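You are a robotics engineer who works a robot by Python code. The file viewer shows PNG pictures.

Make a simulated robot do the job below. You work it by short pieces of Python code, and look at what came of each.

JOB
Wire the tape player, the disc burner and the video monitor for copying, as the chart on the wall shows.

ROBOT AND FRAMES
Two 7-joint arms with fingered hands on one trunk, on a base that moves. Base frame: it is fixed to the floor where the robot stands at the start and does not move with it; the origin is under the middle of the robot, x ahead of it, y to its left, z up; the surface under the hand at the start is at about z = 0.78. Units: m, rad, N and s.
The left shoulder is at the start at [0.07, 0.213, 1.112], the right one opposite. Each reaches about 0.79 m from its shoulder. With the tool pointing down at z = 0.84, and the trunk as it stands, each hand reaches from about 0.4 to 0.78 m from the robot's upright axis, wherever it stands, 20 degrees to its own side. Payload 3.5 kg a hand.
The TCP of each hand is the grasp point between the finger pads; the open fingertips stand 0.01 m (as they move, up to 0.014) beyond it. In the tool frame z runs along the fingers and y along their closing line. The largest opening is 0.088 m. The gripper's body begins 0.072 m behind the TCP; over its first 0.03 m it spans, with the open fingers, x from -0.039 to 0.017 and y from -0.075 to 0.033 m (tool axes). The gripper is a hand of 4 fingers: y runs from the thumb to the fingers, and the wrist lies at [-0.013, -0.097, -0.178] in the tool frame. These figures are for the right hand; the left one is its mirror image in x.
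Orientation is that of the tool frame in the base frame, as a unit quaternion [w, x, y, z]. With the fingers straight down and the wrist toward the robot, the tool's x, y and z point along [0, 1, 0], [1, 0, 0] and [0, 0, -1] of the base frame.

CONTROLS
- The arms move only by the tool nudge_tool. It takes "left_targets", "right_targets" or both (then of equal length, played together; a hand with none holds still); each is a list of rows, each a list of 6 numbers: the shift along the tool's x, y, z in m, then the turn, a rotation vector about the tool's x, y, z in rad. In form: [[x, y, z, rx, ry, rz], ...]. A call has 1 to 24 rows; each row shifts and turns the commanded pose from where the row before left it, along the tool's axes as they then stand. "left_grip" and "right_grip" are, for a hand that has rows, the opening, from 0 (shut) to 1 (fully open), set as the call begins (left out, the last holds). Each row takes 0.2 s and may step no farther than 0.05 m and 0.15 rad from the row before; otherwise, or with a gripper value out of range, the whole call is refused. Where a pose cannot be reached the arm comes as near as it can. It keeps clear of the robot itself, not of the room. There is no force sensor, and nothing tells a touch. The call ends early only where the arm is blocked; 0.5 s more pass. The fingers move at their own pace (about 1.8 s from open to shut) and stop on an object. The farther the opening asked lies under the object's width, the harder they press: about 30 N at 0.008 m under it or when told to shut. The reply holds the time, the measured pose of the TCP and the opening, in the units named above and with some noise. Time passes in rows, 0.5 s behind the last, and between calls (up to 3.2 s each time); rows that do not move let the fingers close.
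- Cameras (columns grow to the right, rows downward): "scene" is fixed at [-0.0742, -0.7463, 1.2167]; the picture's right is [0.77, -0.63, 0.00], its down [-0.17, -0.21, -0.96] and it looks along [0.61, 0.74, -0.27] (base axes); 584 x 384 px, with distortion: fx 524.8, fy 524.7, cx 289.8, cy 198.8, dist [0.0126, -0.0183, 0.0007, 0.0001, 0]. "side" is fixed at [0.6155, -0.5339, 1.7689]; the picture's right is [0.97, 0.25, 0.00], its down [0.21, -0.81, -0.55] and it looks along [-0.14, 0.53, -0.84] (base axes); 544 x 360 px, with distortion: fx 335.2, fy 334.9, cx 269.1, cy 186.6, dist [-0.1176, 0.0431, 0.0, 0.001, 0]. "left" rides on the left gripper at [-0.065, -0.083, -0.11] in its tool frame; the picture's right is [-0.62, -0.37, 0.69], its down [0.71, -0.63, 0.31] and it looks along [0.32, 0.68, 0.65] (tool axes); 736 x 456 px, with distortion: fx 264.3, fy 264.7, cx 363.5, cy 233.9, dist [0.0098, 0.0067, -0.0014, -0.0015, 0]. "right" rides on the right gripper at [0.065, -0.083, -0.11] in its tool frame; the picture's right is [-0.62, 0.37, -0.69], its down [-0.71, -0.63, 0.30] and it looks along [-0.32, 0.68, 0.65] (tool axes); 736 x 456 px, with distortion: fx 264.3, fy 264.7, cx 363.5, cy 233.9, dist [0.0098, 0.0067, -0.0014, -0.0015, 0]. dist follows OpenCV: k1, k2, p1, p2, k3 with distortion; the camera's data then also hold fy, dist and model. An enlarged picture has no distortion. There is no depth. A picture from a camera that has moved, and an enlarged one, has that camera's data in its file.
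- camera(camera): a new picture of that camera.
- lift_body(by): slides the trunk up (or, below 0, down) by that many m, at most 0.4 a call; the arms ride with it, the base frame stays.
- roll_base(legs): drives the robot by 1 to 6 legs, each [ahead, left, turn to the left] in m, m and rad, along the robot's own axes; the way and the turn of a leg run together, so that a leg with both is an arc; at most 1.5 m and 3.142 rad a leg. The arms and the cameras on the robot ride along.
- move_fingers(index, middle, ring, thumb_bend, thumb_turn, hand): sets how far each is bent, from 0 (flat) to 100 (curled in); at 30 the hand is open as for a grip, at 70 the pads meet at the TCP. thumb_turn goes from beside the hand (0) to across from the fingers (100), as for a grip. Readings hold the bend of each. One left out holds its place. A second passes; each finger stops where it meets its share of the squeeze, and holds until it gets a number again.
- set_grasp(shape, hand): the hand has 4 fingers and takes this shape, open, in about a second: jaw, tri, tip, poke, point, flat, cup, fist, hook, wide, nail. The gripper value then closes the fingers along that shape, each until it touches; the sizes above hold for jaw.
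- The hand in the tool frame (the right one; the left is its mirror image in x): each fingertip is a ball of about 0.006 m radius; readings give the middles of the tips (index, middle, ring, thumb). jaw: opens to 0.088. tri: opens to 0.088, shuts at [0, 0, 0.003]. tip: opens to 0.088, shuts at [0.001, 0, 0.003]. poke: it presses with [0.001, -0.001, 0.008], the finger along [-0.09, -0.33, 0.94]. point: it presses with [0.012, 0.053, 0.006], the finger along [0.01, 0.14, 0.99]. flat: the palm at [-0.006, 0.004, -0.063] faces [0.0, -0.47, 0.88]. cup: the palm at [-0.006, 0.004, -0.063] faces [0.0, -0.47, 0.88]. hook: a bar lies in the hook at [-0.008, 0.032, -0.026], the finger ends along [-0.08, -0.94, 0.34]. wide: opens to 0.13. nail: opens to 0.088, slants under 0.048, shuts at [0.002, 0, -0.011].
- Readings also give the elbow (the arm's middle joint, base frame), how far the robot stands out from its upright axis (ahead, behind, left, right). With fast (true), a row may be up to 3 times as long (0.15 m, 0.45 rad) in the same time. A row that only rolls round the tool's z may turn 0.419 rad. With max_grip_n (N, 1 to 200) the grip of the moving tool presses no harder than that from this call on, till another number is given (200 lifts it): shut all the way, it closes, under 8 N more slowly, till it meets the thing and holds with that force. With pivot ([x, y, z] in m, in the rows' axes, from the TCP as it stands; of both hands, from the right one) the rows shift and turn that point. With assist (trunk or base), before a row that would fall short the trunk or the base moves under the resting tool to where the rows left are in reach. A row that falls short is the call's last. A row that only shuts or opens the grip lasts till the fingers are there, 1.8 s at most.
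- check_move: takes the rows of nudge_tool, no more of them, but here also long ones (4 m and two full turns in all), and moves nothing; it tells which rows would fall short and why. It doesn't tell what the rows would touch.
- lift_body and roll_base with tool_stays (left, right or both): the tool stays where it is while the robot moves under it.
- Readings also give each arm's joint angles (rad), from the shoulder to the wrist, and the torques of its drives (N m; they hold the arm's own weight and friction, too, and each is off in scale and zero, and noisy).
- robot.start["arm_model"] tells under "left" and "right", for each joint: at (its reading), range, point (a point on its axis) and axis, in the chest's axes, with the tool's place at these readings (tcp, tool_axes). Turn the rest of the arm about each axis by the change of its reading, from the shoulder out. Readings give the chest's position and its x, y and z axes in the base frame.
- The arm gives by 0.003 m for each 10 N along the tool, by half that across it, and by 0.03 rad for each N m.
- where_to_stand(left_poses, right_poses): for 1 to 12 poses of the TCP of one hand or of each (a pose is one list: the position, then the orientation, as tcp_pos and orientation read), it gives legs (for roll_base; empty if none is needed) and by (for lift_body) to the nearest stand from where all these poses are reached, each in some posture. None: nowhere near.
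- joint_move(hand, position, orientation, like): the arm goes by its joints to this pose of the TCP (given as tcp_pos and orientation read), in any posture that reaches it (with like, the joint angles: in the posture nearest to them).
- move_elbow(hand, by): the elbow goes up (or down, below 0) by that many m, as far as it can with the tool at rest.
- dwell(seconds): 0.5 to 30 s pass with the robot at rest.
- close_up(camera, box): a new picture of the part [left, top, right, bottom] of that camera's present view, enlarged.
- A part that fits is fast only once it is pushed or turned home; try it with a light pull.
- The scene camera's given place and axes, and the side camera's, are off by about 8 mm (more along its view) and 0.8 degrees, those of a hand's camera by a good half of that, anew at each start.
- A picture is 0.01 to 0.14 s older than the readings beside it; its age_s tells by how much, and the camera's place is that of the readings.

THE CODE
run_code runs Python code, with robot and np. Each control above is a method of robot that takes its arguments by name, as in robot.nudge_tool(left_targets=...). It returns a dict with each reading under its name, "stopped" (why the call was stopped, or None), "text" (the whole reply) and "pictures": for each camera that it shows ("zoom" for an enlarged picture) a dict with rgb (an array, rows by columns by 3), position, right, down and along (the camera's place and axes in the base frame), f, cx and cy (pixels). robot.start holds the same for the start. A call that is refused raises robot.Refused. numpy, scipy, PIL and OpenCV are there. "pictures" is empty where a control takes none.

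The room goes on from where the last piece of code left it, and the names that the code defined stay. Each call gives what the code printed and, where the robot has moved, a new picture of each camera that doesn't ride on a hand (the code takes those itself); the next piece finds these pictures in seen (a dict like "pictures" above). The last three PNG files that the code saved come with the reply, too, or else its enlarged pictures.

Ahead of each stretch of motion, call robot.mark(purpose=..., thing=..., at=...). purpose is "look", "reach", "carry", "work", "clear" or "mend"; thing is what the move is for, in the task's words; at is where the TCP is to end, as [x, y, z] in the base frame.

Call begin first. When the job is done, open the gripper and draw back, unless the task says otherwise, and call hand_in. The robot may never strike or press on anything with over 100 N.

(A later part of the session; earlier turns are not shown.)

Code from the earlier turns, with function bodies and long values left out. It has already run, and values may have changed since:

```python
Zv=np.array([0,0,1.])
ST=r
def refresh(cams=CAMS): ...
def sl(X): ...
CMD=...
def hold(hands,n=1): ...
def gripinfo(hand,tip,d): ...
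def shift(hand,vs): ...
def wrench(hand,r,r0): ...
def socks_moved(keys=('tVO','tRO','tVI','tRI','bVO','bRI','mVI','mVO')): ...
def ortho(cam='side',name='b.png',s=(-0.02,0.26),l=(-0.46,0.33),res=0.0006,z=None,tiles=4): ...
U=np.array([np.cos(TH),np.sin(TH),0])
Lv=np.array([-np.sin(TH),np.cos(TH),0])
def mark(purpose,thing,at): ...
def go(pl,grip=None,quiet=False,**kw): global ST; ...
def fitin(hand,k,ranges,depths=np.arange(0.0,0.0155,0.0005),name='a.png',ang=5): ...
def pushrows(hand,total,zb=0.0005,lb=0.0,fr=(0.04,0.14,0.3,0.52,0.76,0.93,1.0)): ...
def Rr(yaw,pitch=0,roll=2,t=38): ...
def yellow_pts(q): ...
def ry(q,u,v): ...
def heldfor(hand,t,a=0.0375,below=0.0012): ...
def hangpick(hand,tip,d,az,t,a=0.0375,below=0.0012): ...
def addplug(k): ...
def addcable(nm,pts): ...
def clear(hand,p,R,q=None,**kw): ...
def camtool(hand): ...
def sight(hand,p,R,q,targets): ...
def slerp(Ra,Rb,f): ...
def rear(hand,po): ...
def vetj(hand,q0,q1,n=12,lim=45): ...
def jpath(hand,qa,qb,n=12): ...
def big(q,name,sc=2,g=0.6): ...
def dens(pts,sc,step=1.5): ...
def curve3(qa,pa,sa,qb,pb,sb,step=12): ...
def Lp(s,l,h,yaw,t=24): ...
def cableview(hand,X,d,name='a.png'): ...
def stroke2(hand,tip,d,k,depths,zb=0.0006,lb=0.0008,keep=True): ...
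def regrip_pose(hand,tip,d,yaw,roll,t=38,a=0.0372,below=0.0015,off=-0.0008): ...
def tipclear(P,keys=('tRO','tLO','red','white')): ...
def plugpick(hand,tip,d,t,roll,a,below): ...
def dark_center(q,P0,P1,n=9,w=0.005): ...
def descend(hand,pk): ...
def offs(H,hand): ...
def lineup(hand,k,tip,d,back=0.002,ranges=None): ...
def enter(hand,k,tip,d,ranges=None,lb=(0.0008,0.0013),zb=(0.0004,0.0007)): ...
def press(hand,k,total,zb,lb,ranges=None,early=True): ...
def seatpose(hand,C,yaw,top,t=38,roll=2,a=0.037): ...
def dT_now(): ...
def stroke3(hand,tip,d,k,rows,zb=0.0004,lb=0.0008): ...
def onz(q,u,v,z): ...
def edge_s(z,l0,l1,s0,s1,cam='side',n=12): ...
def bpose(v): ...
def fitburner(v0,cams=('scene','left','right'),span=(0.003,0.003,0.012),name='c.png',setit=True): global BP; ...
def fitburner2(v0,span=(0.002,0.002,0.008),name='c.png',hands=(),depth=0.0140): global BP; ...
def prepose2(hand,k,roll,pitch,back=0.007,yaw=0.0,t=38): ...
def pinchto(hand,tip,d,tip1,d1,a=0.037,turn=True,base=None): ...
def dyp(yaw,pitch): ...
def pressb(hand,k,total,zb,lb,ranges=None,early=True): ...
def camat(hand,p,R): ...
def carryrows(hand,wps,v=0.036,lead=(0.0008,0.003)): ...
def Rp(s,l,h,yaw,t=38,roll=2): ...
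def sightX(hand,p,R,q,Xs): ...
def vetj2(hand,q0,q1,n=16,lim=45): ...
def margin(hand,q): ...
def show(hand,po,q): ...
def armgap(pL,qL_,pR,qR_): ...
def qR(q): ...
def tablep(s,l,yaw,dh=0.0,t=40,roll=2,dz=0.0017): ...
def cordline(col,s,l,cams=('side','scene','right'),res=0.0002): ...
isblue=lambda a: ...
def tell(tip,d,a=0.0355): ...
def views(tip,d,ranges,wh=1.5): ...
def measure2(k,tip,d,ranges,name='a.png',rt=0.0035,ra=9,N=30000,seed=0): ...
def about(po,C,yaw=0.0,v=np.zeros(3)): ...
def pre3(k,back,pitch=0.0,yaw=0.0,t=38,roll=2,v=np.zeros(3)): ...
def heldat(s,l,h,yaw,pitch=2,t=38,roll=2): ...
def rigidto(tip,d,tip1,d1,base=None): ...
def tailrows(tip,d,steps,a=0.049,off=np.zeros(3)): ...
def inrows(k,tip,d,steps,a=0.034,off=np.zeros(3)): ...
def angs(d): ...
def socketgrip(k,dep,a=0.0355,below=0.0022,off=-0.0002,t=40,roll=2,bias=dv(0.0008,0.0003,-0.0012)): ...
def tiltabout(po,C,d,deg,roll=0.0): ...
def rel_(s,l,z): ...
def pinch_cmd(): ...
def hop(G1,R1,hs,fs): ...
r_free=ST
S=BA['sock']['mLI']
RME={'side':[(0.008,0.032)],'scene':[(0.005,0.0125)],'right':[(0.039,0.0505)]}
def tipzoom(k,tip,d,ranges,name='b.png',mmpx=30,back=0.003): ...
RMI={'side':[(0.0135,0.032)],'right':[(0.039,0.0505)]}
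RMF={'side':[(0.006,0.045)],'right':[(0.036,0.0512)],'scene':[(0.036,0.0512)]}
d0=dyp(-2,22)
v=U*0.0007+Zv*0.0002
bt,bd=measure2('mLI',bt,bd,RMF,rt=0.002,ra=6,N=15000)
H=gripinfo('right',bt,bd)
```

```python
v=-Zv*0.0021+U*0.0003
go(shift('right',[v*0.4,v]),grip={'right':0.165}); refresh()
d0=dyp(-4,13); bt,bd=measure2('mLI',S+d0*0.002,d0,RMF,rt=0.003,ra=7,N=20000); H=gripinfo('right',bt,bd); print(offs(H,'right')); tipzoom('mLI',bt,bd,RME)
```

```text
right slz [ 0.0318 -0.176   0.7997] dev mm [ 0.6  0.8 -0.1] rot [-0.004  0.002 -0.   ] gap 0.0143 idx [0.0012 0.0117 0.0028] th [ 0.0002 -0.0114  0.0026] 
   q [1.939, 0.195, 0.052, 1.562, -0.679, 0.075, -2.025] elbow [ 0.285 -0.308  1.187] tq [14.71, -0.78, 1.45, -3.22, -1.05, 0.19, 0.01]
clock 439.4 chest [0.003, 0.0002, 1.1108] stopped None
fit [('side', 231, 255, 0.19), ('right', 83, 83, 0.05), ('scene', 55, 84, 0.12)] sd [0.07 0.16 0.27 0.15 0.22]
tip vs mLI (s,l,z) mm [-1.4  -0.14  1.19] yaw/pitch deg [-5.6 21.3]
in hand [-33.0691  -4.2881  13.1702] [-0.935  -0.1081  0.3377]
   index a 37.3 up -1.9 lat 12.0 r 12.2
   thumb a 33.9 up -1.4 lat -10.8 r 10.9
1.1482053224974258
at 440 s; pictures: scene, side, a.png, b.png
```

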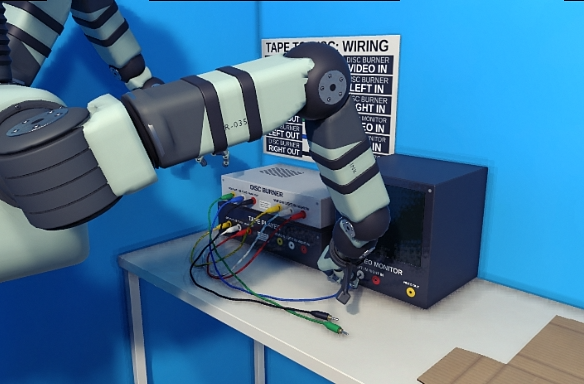

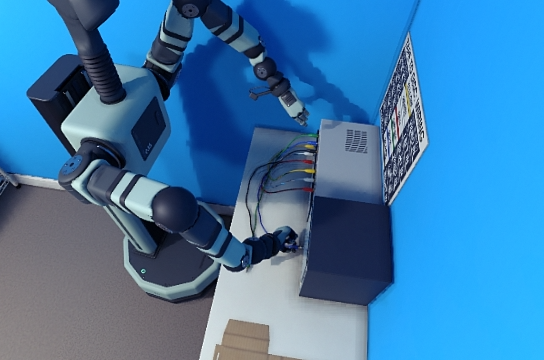

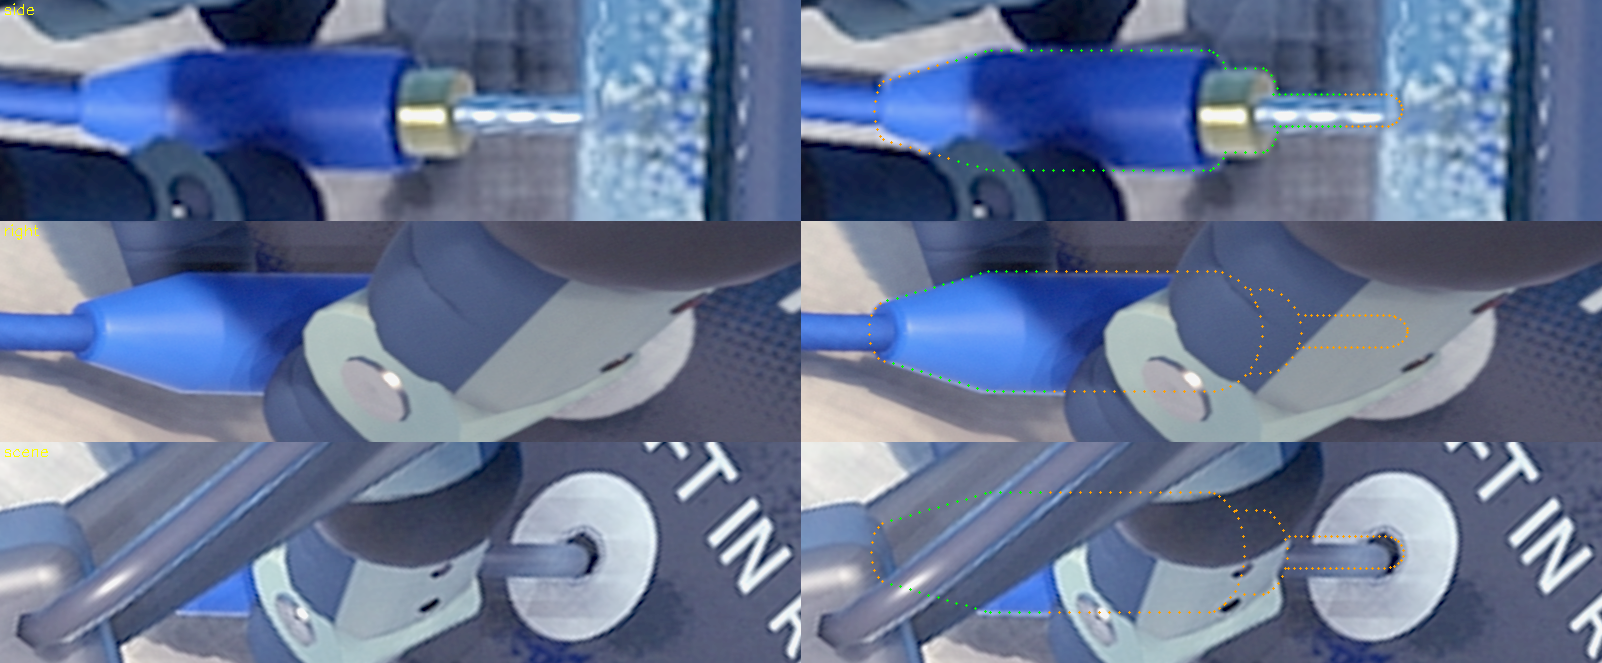

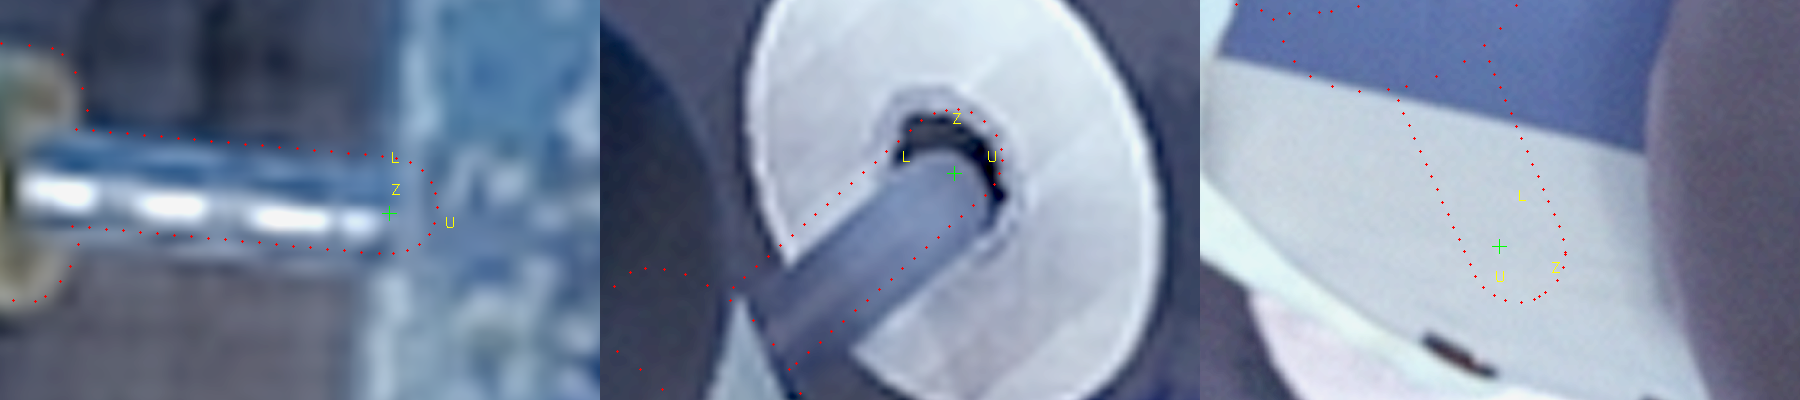

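```python
go(shift('right',[-Zv*0.0016+U*0.0003,-Zv*0.0014+U*0.0012]),grip={'right':0},max_grip_n=7); print(wrench('right',ST,r_free)); refresh()
RMG={'side':[(0.006,0.045)],'right':[(0.036,0.0512)],'scene':[(0.003,0.012),(0.036,0.042)]}
d0=dyp(-5,22); bt,bd=measure2('mLI',S+d0*0.0015,d0,RMG,rt=0.003,ra=7,N=20000); H=gripinfo('right',bt,bd); print(offs(H,'right')); tipzoom('mLI',bt,bd,RME)
```

```text
right slz [ 0.0302 -0.1769  0.799 ] dev mm [ 0.1 -0.1  0.6] rot [-0.004 -0.001 -0.   ] gap 0.0112 idx [0.0007 0.01   0.0029] th [ 0.0012 -0.0103  0.0023] 
   q [1.936, 0.195, 0.054, 1.555, -0.677, 0.073, -2.021] elbow [ 0.286 -0.306  1.186] tq [14.43, -1.3, 1.62, -3.11, -0.92, 0.2, 0.07]
clock 441.0 chest [0.0029, 0.0002, 1.1108] stopped None
[ 1.2 -0.6  1.3]
fit [('side', 230, 255, 0.16), ('right', 84, 84, 0.06), ('scene', 84, 103, 0.14)] sd [0.05 0.11 0.15 0.11 0.12]
tip vs mLI (s,l,z) mm [-2.4   1.68 -1.23] yaw/pitch deg [-3.4 18.6]
in hand [-31.8931  -2.6544  14.3574] [-0.9209 -0.0684  0.3839]
   index a 35.3 up -2.0 lat 10.3 r 10.5
   thumb a 34.6 up -1.6 lat -10.0 r 10.2
0.97843712432121
at 442 s; pictures: scene, side, a.png, b.png
```

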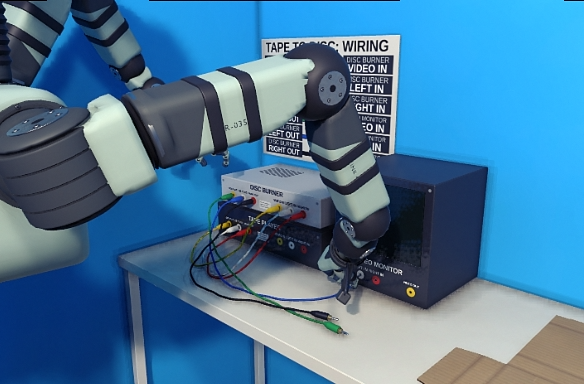

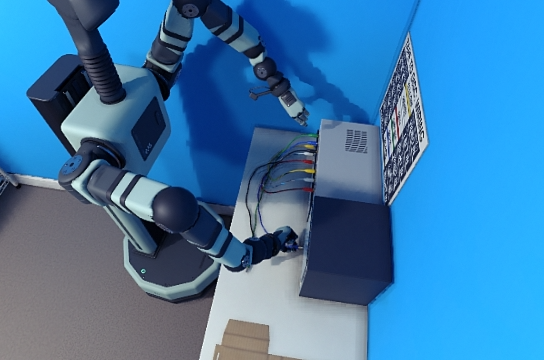

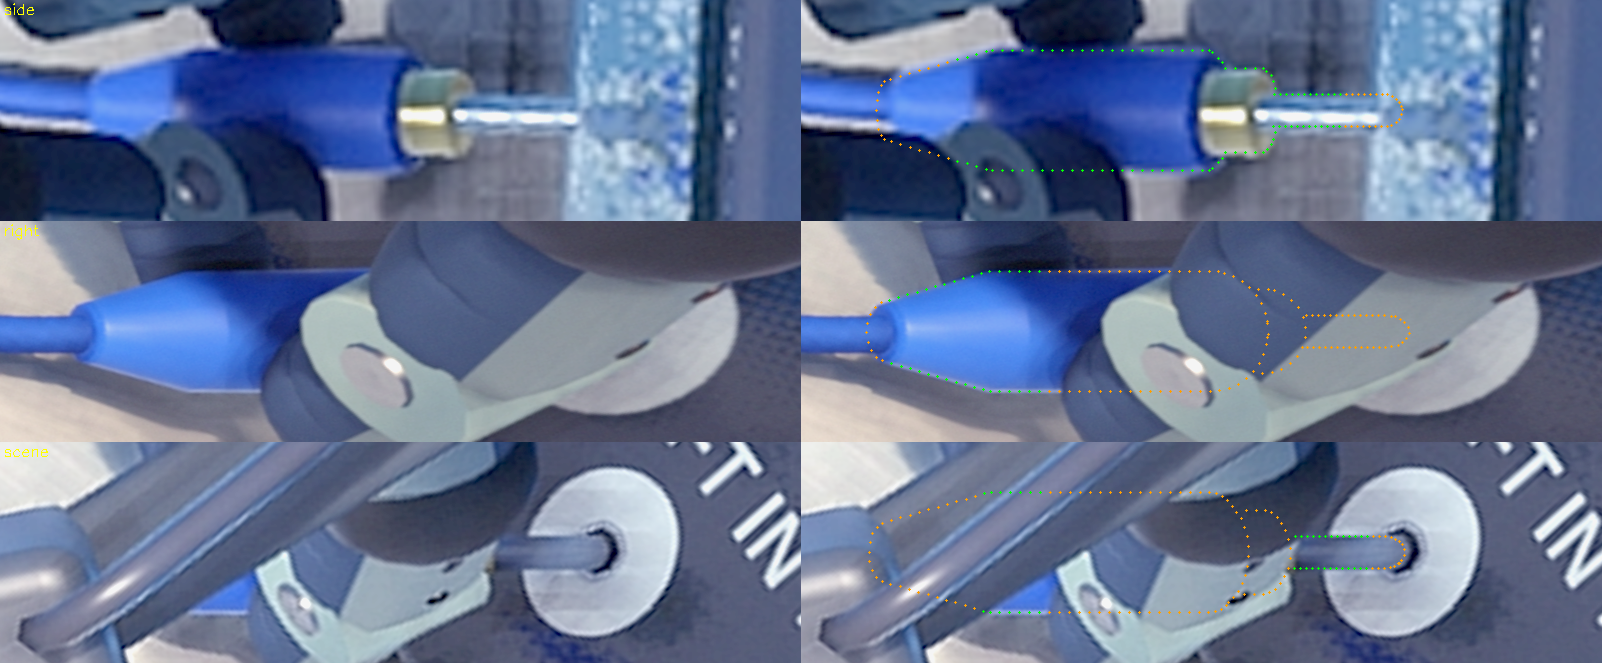

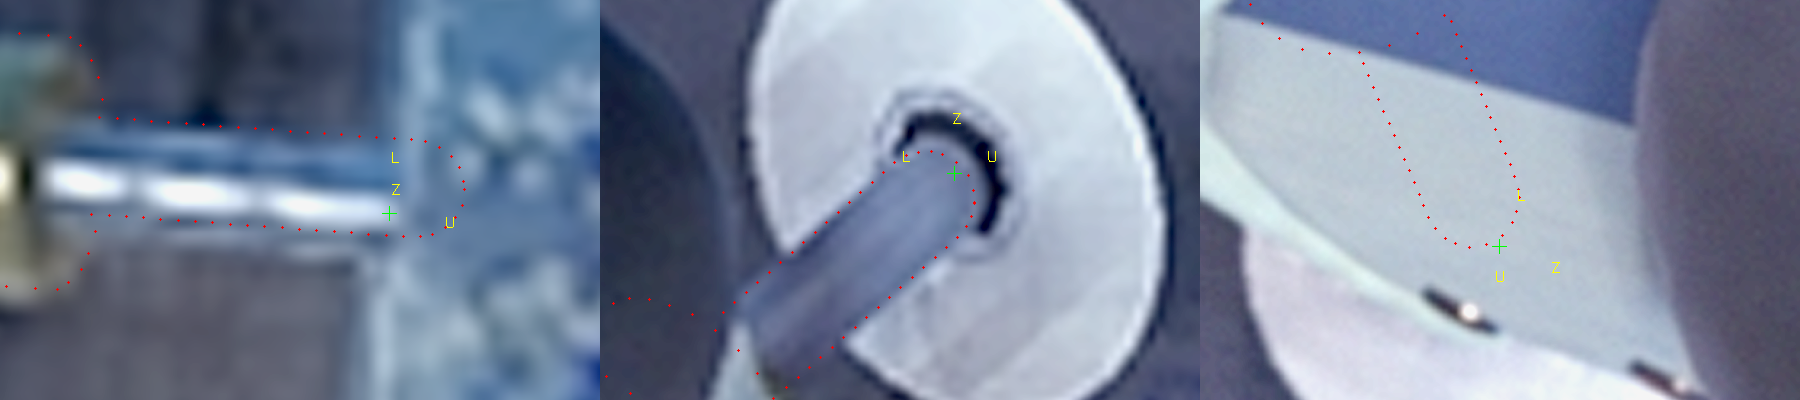

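```python
mark('work','blue plug into the monitor LEFT IN',CMD['right'][0]+U*0.012+Zv*0.011)
pl=inrows('mLI',bt,bd,[(0.0028,-2.5,14),(0.0031,-1.5,7),(0.0033,-0.3,1.5),(0.0036,0.3,-0.8)],a=0.035,off=Lv*0.0003)
print([((sl(p)-sl(CMD['right'][0]))*1000).round(1) for p,R in pl['right']])
go(pl,grip={'right':0},max_grip_n=10); print(wrench('right',ST,r_free)); refresh()
RMH={'side':[(0.008,0.045)],'right':[(0.036,0.0512)],'scene':[(0.004,0.012)]}
bt,bd=fitin('right','mLI',RMH,ang=7); H=gripinfo('right',bt,bd); print(offs(H,'right')); tipzoom('mLI',bt,bd,RME)
```

```text
[array([ 0.5, -2.1,  4.6]), array([ 0.9, -2.7,  8.5]), array([ 1. , -3.3, 11.5]), array([ 0.7, -3.7, 12.8])]
right slz [ 0.0315 -0.1795  0.8112] dev mm [ 0.8  1.  -0. ] rot [-0.003  0.002  0.002] gap 0.0112 idx [0.0007 0.01   0.0029] th [-0.0001 -0.01    0.0012] 
   q [1.974, 0.201, 0.044, 1.583, -0.681, 0.059, -2.018] elbow [ 0.289 -0.306  1.198] tq [15.86, -0.34, 1.54, -3.49, -1.13, 0.54, -0.01]
clock 442.7 chest [0.003, 0.0003, 1.1108] stopped None
[ 0.7  0.9 -2. ]
mLI depth 2.3 mm yaw -1.2 pitch 0.8 score 2.75
in hand [-25.6262  -1.0179  23.3242] [-0.7616 -0.0226  0.6476]
   index a 33.5 up -1.5 lat 10.3 r 10.4
   thumb a 33.6 up 0.3 lat -9.7 r 9.7
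1.1675295205989915
at 443 s; pictures: scene, side, a.png, b.png
```

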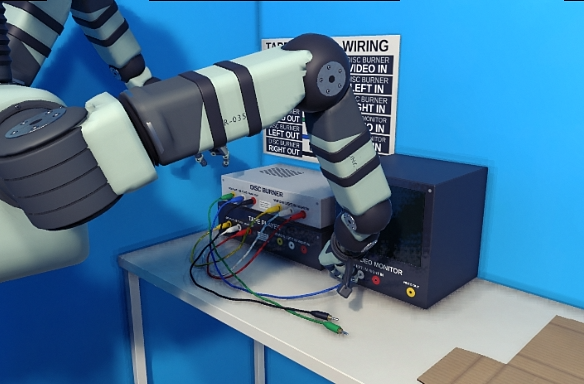

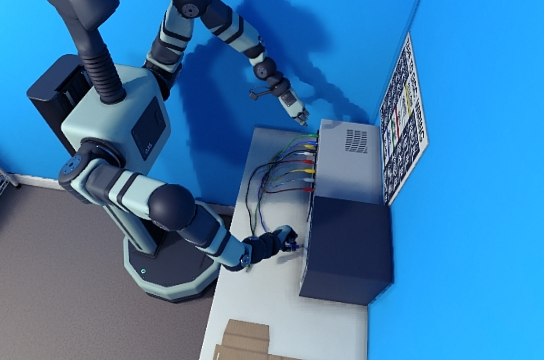

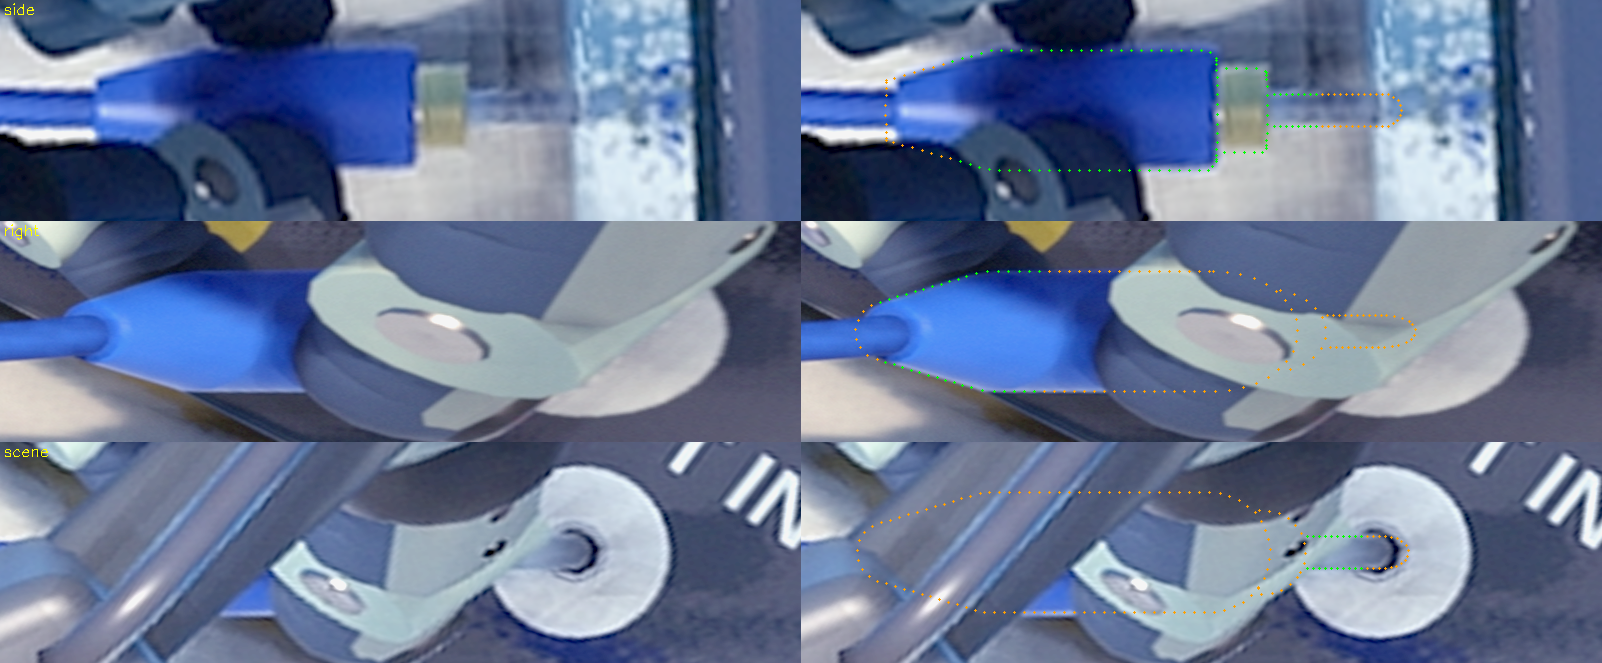

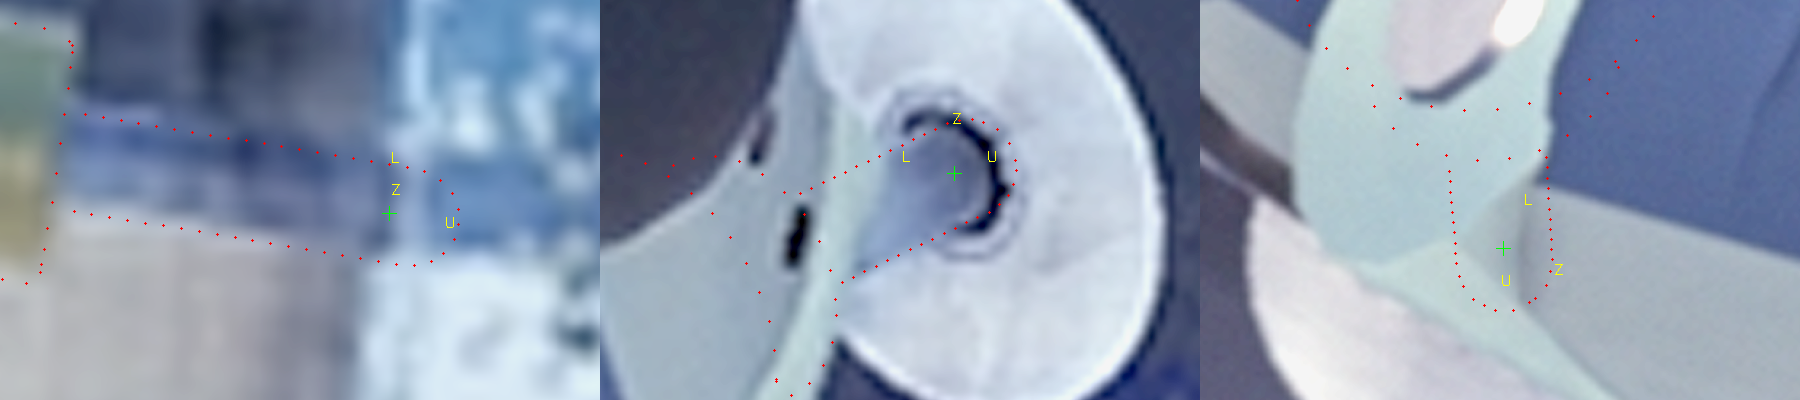

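```python
c=-Lv*0.0015-Zv*0.0002
go(shift('right',[c*0.8,c+U*0.0018,c+U*0.0042]),grip={'right':0},max_grip_n=19); print(wrench('right',ST,r_free)); refresh()
bt,bd=fitin('right','mLI',RMI,ang=7); H=gripinfo('right',bt,bd); print(offs(H,'right')); tipzoom('mLI',bt,bd,RME)
```

```text
right slz [ 0.029  -0.1817  0.8102] dev mm [ 2.5  0.2 -0.8] rot [-0.002  0.002  0.   ] gap 0.0092 idx [0.0007 0.008  0.0026] th [-0.0001 -0.01    0.0012] 
   q [1.967, 0.202, 0.044, 1.566, -0.681, 0.049, -2.011] elbow [ 0.288 -0.308  1.196] tq [16.78, -1.03, 1.77, -4.43, -0.9, 1.13, -0.09]
clock 443.8 chest [0.0029, 0.0001, 1.1099] stopped None
[ 5.2  0.4 -0. ]
mLI depth 3.8 mm yaw 4.2 pitch 3.8 score 3.89
in hand [-25.8097   1.0784  22.3053] [-0.7955  0.0716  0.6017]
   index a 32.4 up -0.3 lat 9.3 r 9.3
   thumb a 33.9 up 1.3 lat -8.7 r 8.8
2.2133654708264663
at 444 s; pictures: scene, side, a.png, b.png
```

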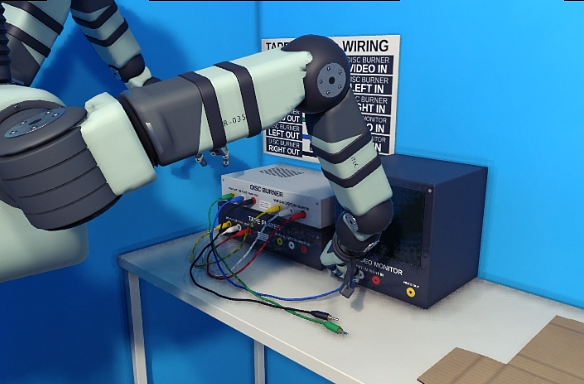

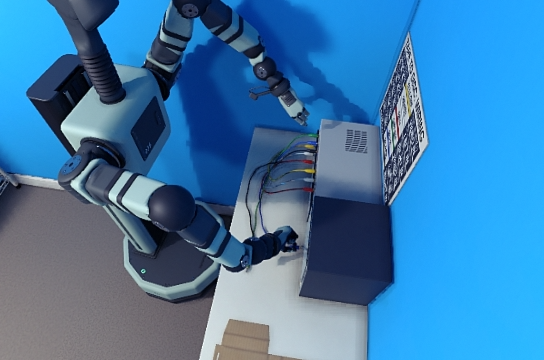

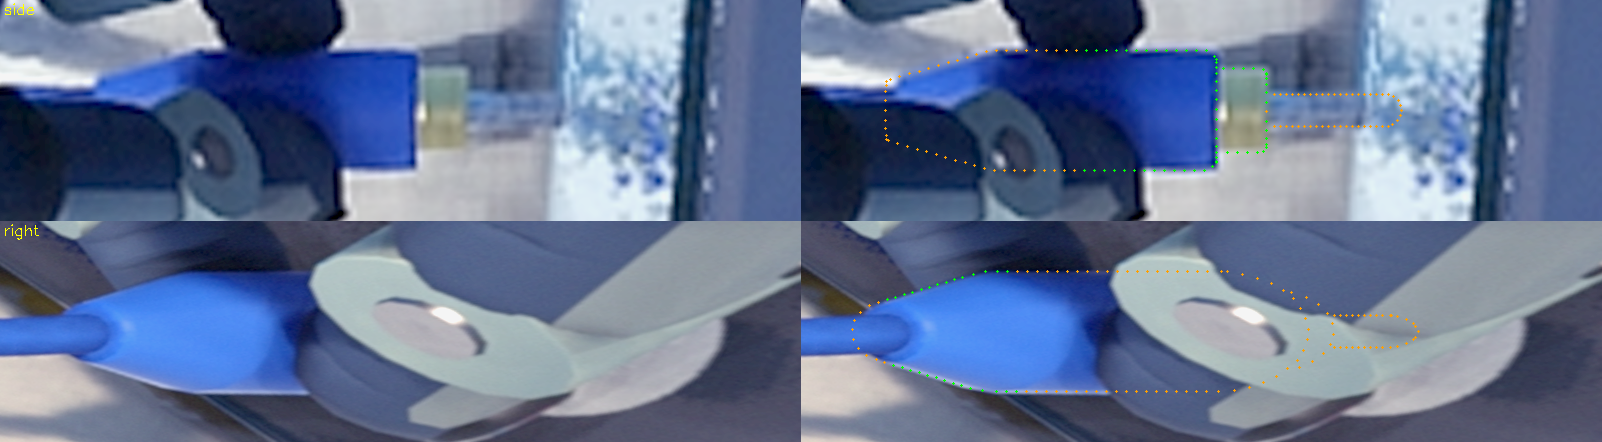

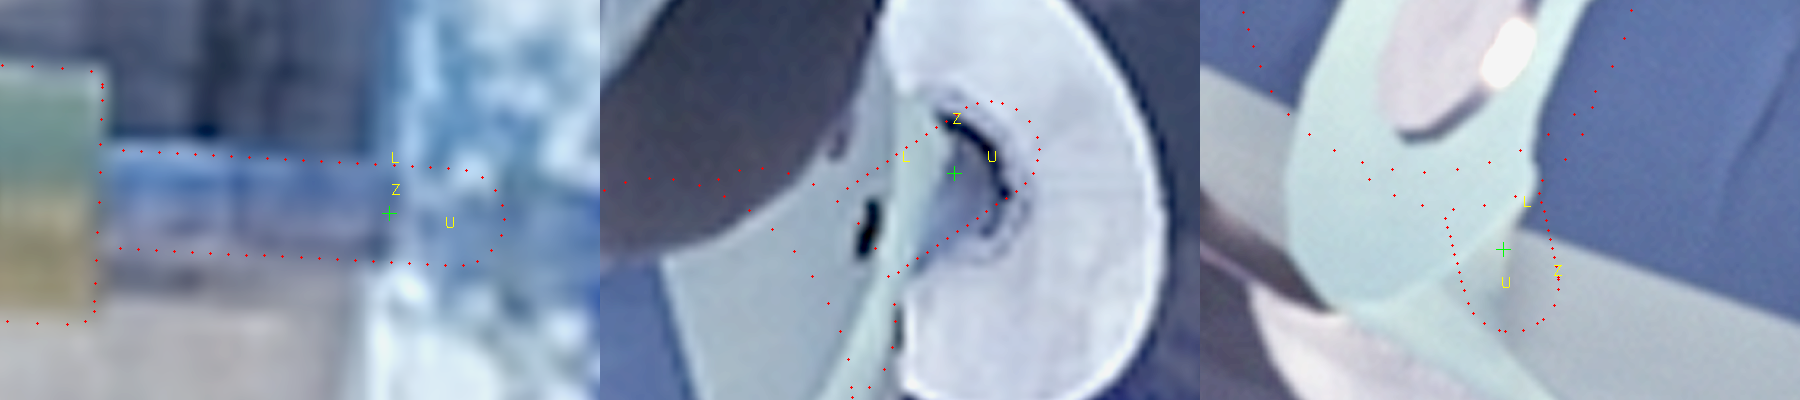

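```python
c=Lv*0.0021+Zv*0.0024
go(shift('right',[c*0.85,c+U*0.0014,c+U*0.0034])); print(wrench('right',ST,r_free)); refresh()
bt,bd=fitin('right','mLI',RMI,ang=7); H=gripinfo('right',bt,bd); print(offs(H,'right')); socks_moved(('mRI','mVO'))
```

```text
right slz [ 0.0262 -0.1788  0.8127] dev mm [ 3.1  1.  -0.7] rot [-0.002  0.002  0.   ] gap 0.0092 idx [0.0007 0.008  0.0026] th [ 0.0003 -0.0101  0.0017] 
   q [1.969, 0.195, 0.051, 1.553, -0.672, 0.044, -1.995] elbow [ 0.287 -0.305  1.196] tq [16.61, -0.93, 1.79, -4.93, -1.06, 1.13, -0.14]
clock 444.7 chest [0.0031, -0.0, 1.1099] stopped None
[ 5.3  0.2 -0.6]
mLI depth 7.4 mm yaw -1.0 pitch 0.2 score 3.81
in hand [-23.8113  -1.8185  24.1858] [-0.7581 -0.016   0.6519]
   index a 32.8 up 0.4 lat 9.3 r 9.3
   thumb a 32.8 up 1.3 lat -8.8 r 8.9
2.8134990720001842
sockets seen off (l,z) mm {'mRI': [-0.0, -0.1], 'mVO': [-0.0, -0.0]}
at 445 s; pictures: scene, side, a.png
```

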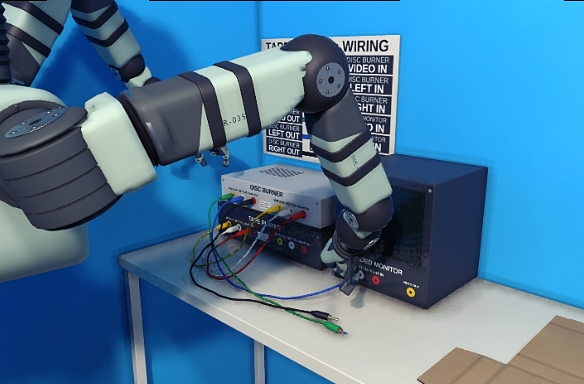

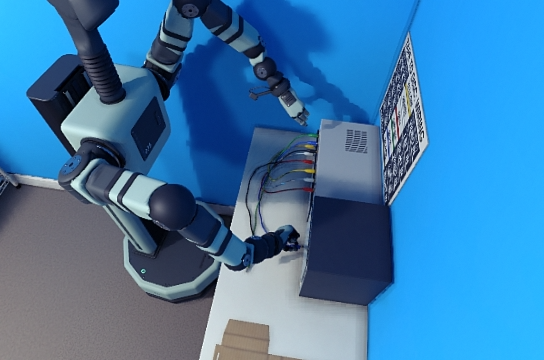

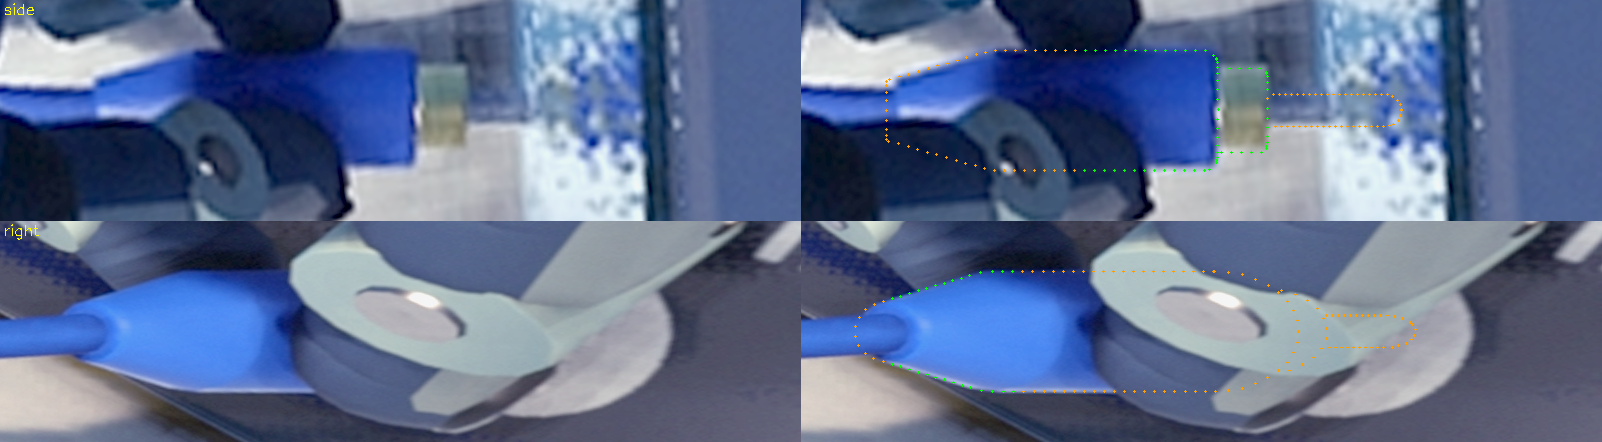

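```python
v=-U*0.0059-Zv*0.0042+Lv*0.0004
mark('work','blue plug in the monitor LEFT IN (firmer hold)',CMD['right'][0]+v)
go(shift('right',[-U*0.0008,v*0.6,v]),grip={'right':0.175}); refresh()
RMU={'side':[(0.0135,0.045)],'right':[(0.036,0.0512)]}
bt,bd=fitin('right','mLI',RMU,ang=8); H=gripinfo('right',bt,bd); print(offs(H,'right'))
```

```text
right slz [ 0.0291 -0.1773  0.8099] dev mm [0.  2.1 0.7] rot [-0.002 -0.005  0.001] gap 0.0145 idx [0.0007 0.0106 0.0032] th [ 0.0009 -0.0125  0.0018] 
   q [1.967, 0.197, 0.045, 1.573, -0.679, 0.061, -2.012] elbow [ 0.287 -0.303  1.195] tq [14.3, -0.76, 1.05, -3.09, -1.04, 0.1, -0.02]
clock 446.2 chest [0.004, 0.0002, 1.1102] stopped None
mLI depth 7.4 mm yaw -1.0 pitch 2.5 score 3.82
in hand [-28.9638  -2.1345  24.0616] [-0.7804 -0.0179  0.6251]
   index a 36.4 up -2.3 lat 12.1 r 12.3
   thumb a 37.0 up -1.3 lat -11.0 r 11.1
0.6721212504874723
at 446 s; pictures: scene, side, a.png
```

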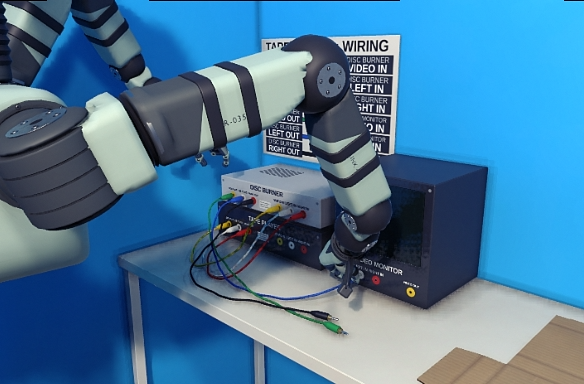

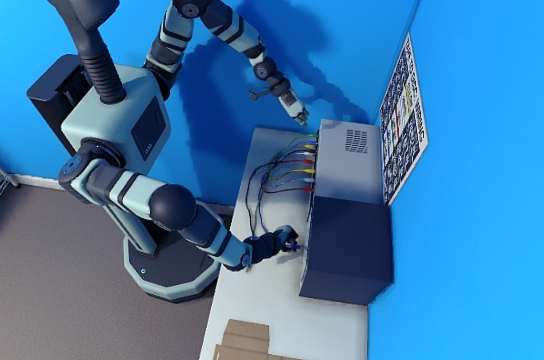

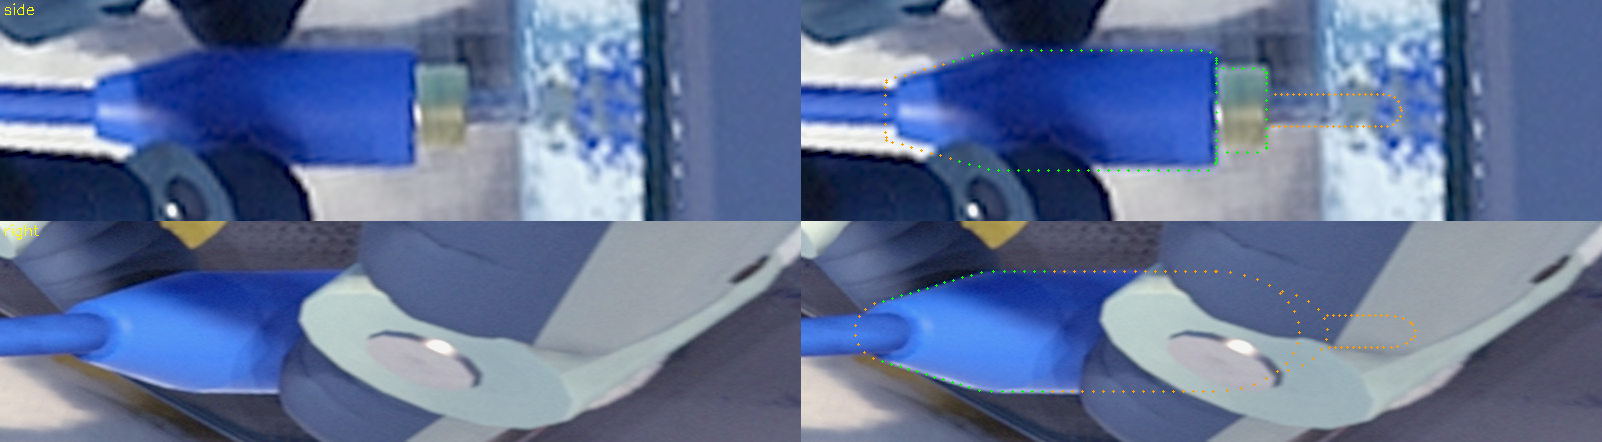

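```python
v=U*0.001-Zv*0.0016-Lv*0.0003
go(shift('right',[v]),quiet=True)
go(hold(['right'],2),grip={'right':0},max_grip_n=7); refresh()
bt,bd=fitin('right','mLI',RMU,ang=8); H=gripinfo('right',bt,bd); print(offs(H,'right'))
```

```text
right slz [ 0.0299 -0.1795  0.8094] dev mm [1.9 0.2 1.8] rot [-0.002 -0.003  0.001] gap 0.0135 idx [0.001  0.0083 0.0019] th [ 0.001  -0.0109  0.0019] 
   q [1.962, 0.199, 0.044, 1.567, -0.681, 0.061, -2.014] elbow [ 0.286 -0.307  1.192] tq [14.58, -0.85, 1.47, -2.56, -1.0, 0.17, 0.03]
clock 448.6 chest [0.004, 0.0002, 1.1102] stopped None
mLI depth 7.4 mm yaw 0.0 pitch 2.5 score 3.83
in hand [-29.864   -1.2375  22.8774] [-0.7805 -0.0007  0.6252]
   index a 37.2 up -2.9 lat 9.5 r 9.9
   thumb a 37.2 up -2.9 lat -9.7 r 10.1
-0.8138687468798901
at 449 s; pictures: scene, side, a.png
```

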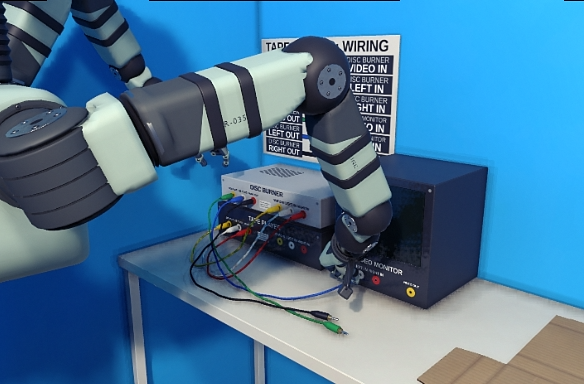

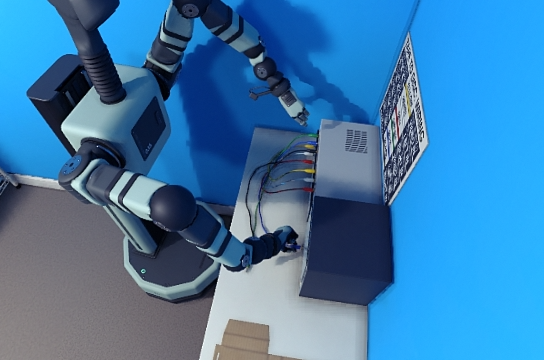

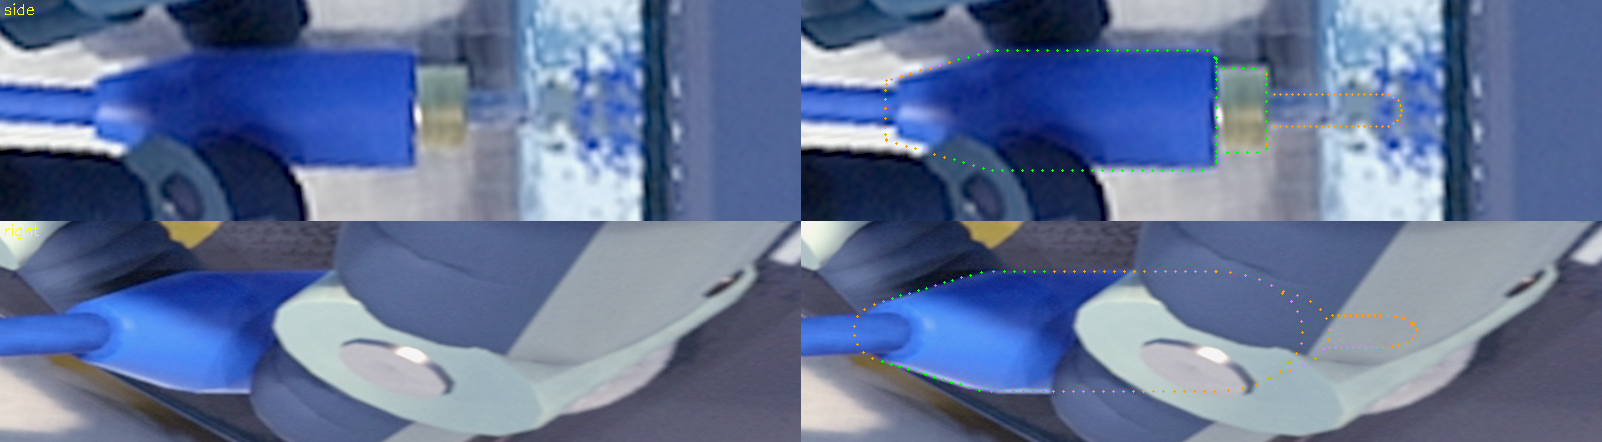

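```python
mark('work','blue plug into the monitor LEFT IN',CMD['right'][0]+U*0.013)
v=U*0.003+Zv*0.0009-Lv*0.0007
go(shift('right',[v*0.3,v*0.75,v]),grip={'right':0},max_grip_n=30)
print('force',wrench('right',ST,r_free)); refresh()
bt,bd=fitin('right','mLI',RMI,ang=7); H=gripinfo('right',bt,bd); print(offs(H,'right'))
```

```text
right slz [ 0.0289 -0.1799  0.8086] dev mm [3.9 0.5 0.1] rot [-0.005  0.002  0.002] gap 0.0094 idx [0.0015 0.0083 0.0032] th [ 0.0007 -0.0086  0.0014] 
   q [1.96, 0.197, 0.045, 1.557, -0.681, 0.051, -2.005] elbow [ 0.287 -0.307  1.192] tq [15.94, -1.25, 2.15, -5.11, -0.95, 1.01, -0.05]
clock 449.7 chest [0.0034, 0.0001, 1.1106] stopped None
force [ 6.3 -0.9  1.6]
mLI depth 7.6 mm yaw -0.2 pitch -0.8 score 4.02
in hand [-28.7395  -0.6764  22.73  ] [-0.7471 -0.0051  0.6647]
   index a 35.6 up -5.5 lat 8.8 r 10.4
   thumb a 36.1 up -3.6 lat -8.1 r 8.9
-2.122735049706944
at 450 s; pictures: scene, side, a.png
```

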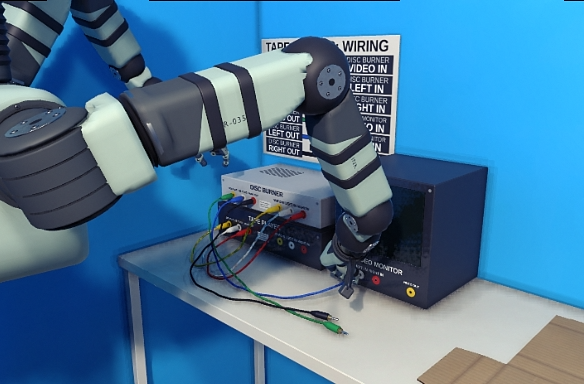

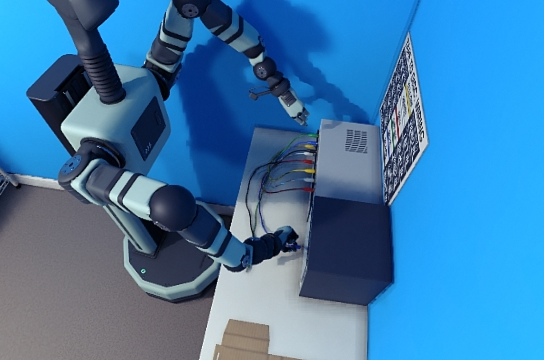

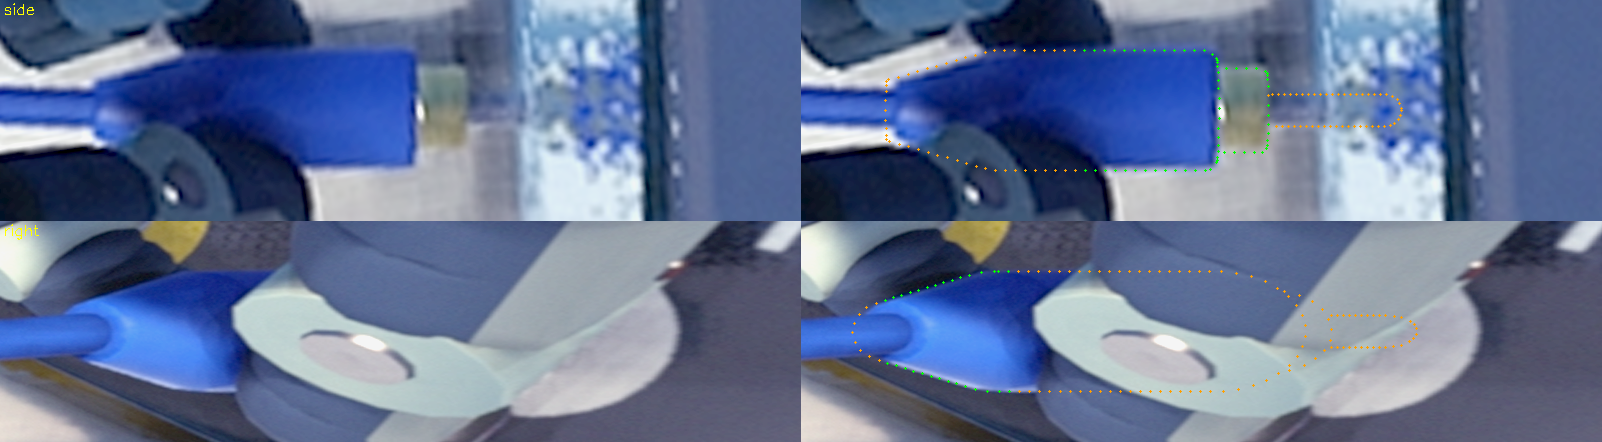

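```python
bt,bd=press('right','mLI',0.0108,0.0010,-0.0009,RMI); socks_moved(('mRI','mVO'))
```

```text
right slz [ 0.0202 -0.1798  0.8084] dev mm [ 5.9  1.5 -1.1] rot [-0.002  0.01   0.005] gap 0.009 idx [0.0015 0.0083 0.0032] th [ 0.0024 -0.0085  0.0006] 
   q [1.941, 0.194, 0.054, 1.503, -0.675, 0.016, -1.977] elbow [ 0.285 -0.306  1.187] tq [19.17, 0.25, 1.59, -7.8, -0.73, 2.46, -0.29]
clock 450.8 chest [0.0014, 0.0001, 1.1101] stopped None
force [11.7  2.3 -1.6]
mLI depth 13.9 mm yaw -2.5 pitch -1.0 score 3.99
in hand [-27.3877  -1.9086  21.3635] [-0.7464 -0.0486  0.6637]
   index a 34.1 up -5.6 lat 8.6 r 10.2
   thumb a 35.7 up -4.3 lat -8.3 r 9.4
offset -2.2
sockets seen off (l,z) mm {'mRI': [-0.0, -0.1], 'mVO': [-0.0, -0.0]}
at 451 s; pictures: scene, side, a.png
```

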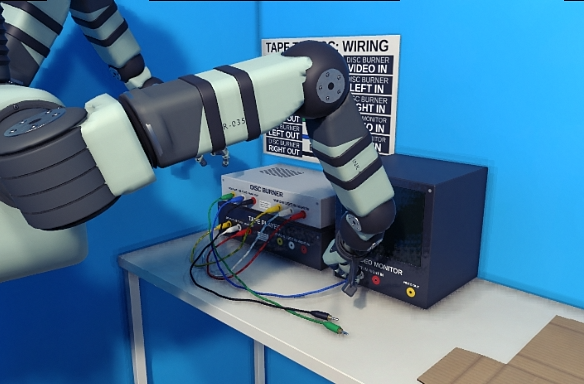

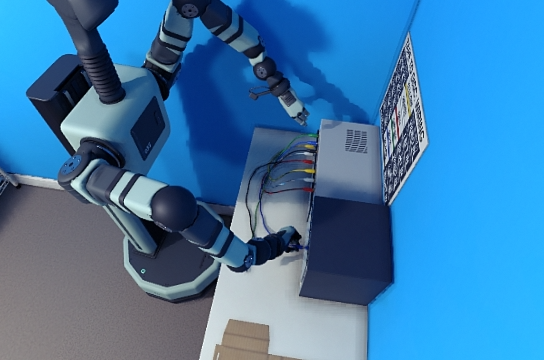

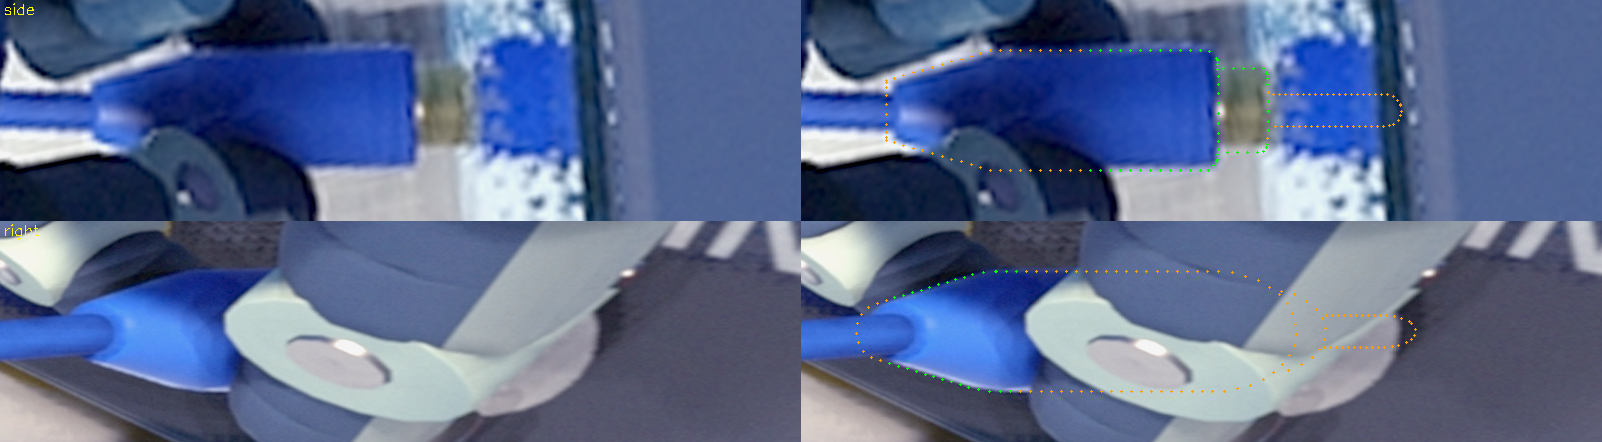

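```python
mark('work','blue plug in the monitor LEFT IN: light pull',CMD['right'][0]-U*0.0095)
go(pushrows('right',-0.0095,-0.0012,0.0003,fr=(.45,.85,1)),grip={'right':0},max_grip_n=18)
print('force',wrench('right',ST,r_free)); refresh()
bt,bd=fitin('right','mLI',RMI,ang=7); H=gripinfo('right',bt,bd); print(offs(H,'right'))
ortho('side','b.png',s=(-0.02,0.25),l=(-0.36,0.06),res=0.0003)
```

```text
right slz [ 0.0234 -0.1807  0.8087] dev mm [-0.4  0.4  0.4] rot [-0.004 -0.005 -0.   ] gap 0.0096 idx [0.0006 0.0084 0.0032] th [ 0.0006 -0.01    0.002 ] 
   q [1.953, 0.195, 0.045, 1.538, -0.681, 0.047, -2.0] elbow [ 0.287 -0.308  1.192] tq [14.99, -0.58, 1.15, -2.51, -0.89, 0.07, 0.04]
clock 451.9 chest [0.0039, 0.0008, 1.1097] stopped None
force [-1.6  1.2 -1.1]
mLI depth 14.0 mm yaw -0.5 pitch -1.0 score 4.17
in hand [-29.4806  -0.6077  23.5138] [-0.7408 -0.008   0.6716]
   index a 36.0 up -5.2 lat 8.7 r 10.1
   thumb a 36.7 up -4.3 lat -9.7 r 10.6
-2.380827396465994
at 452 s; pictures: scene, side, a.png, b.png
```

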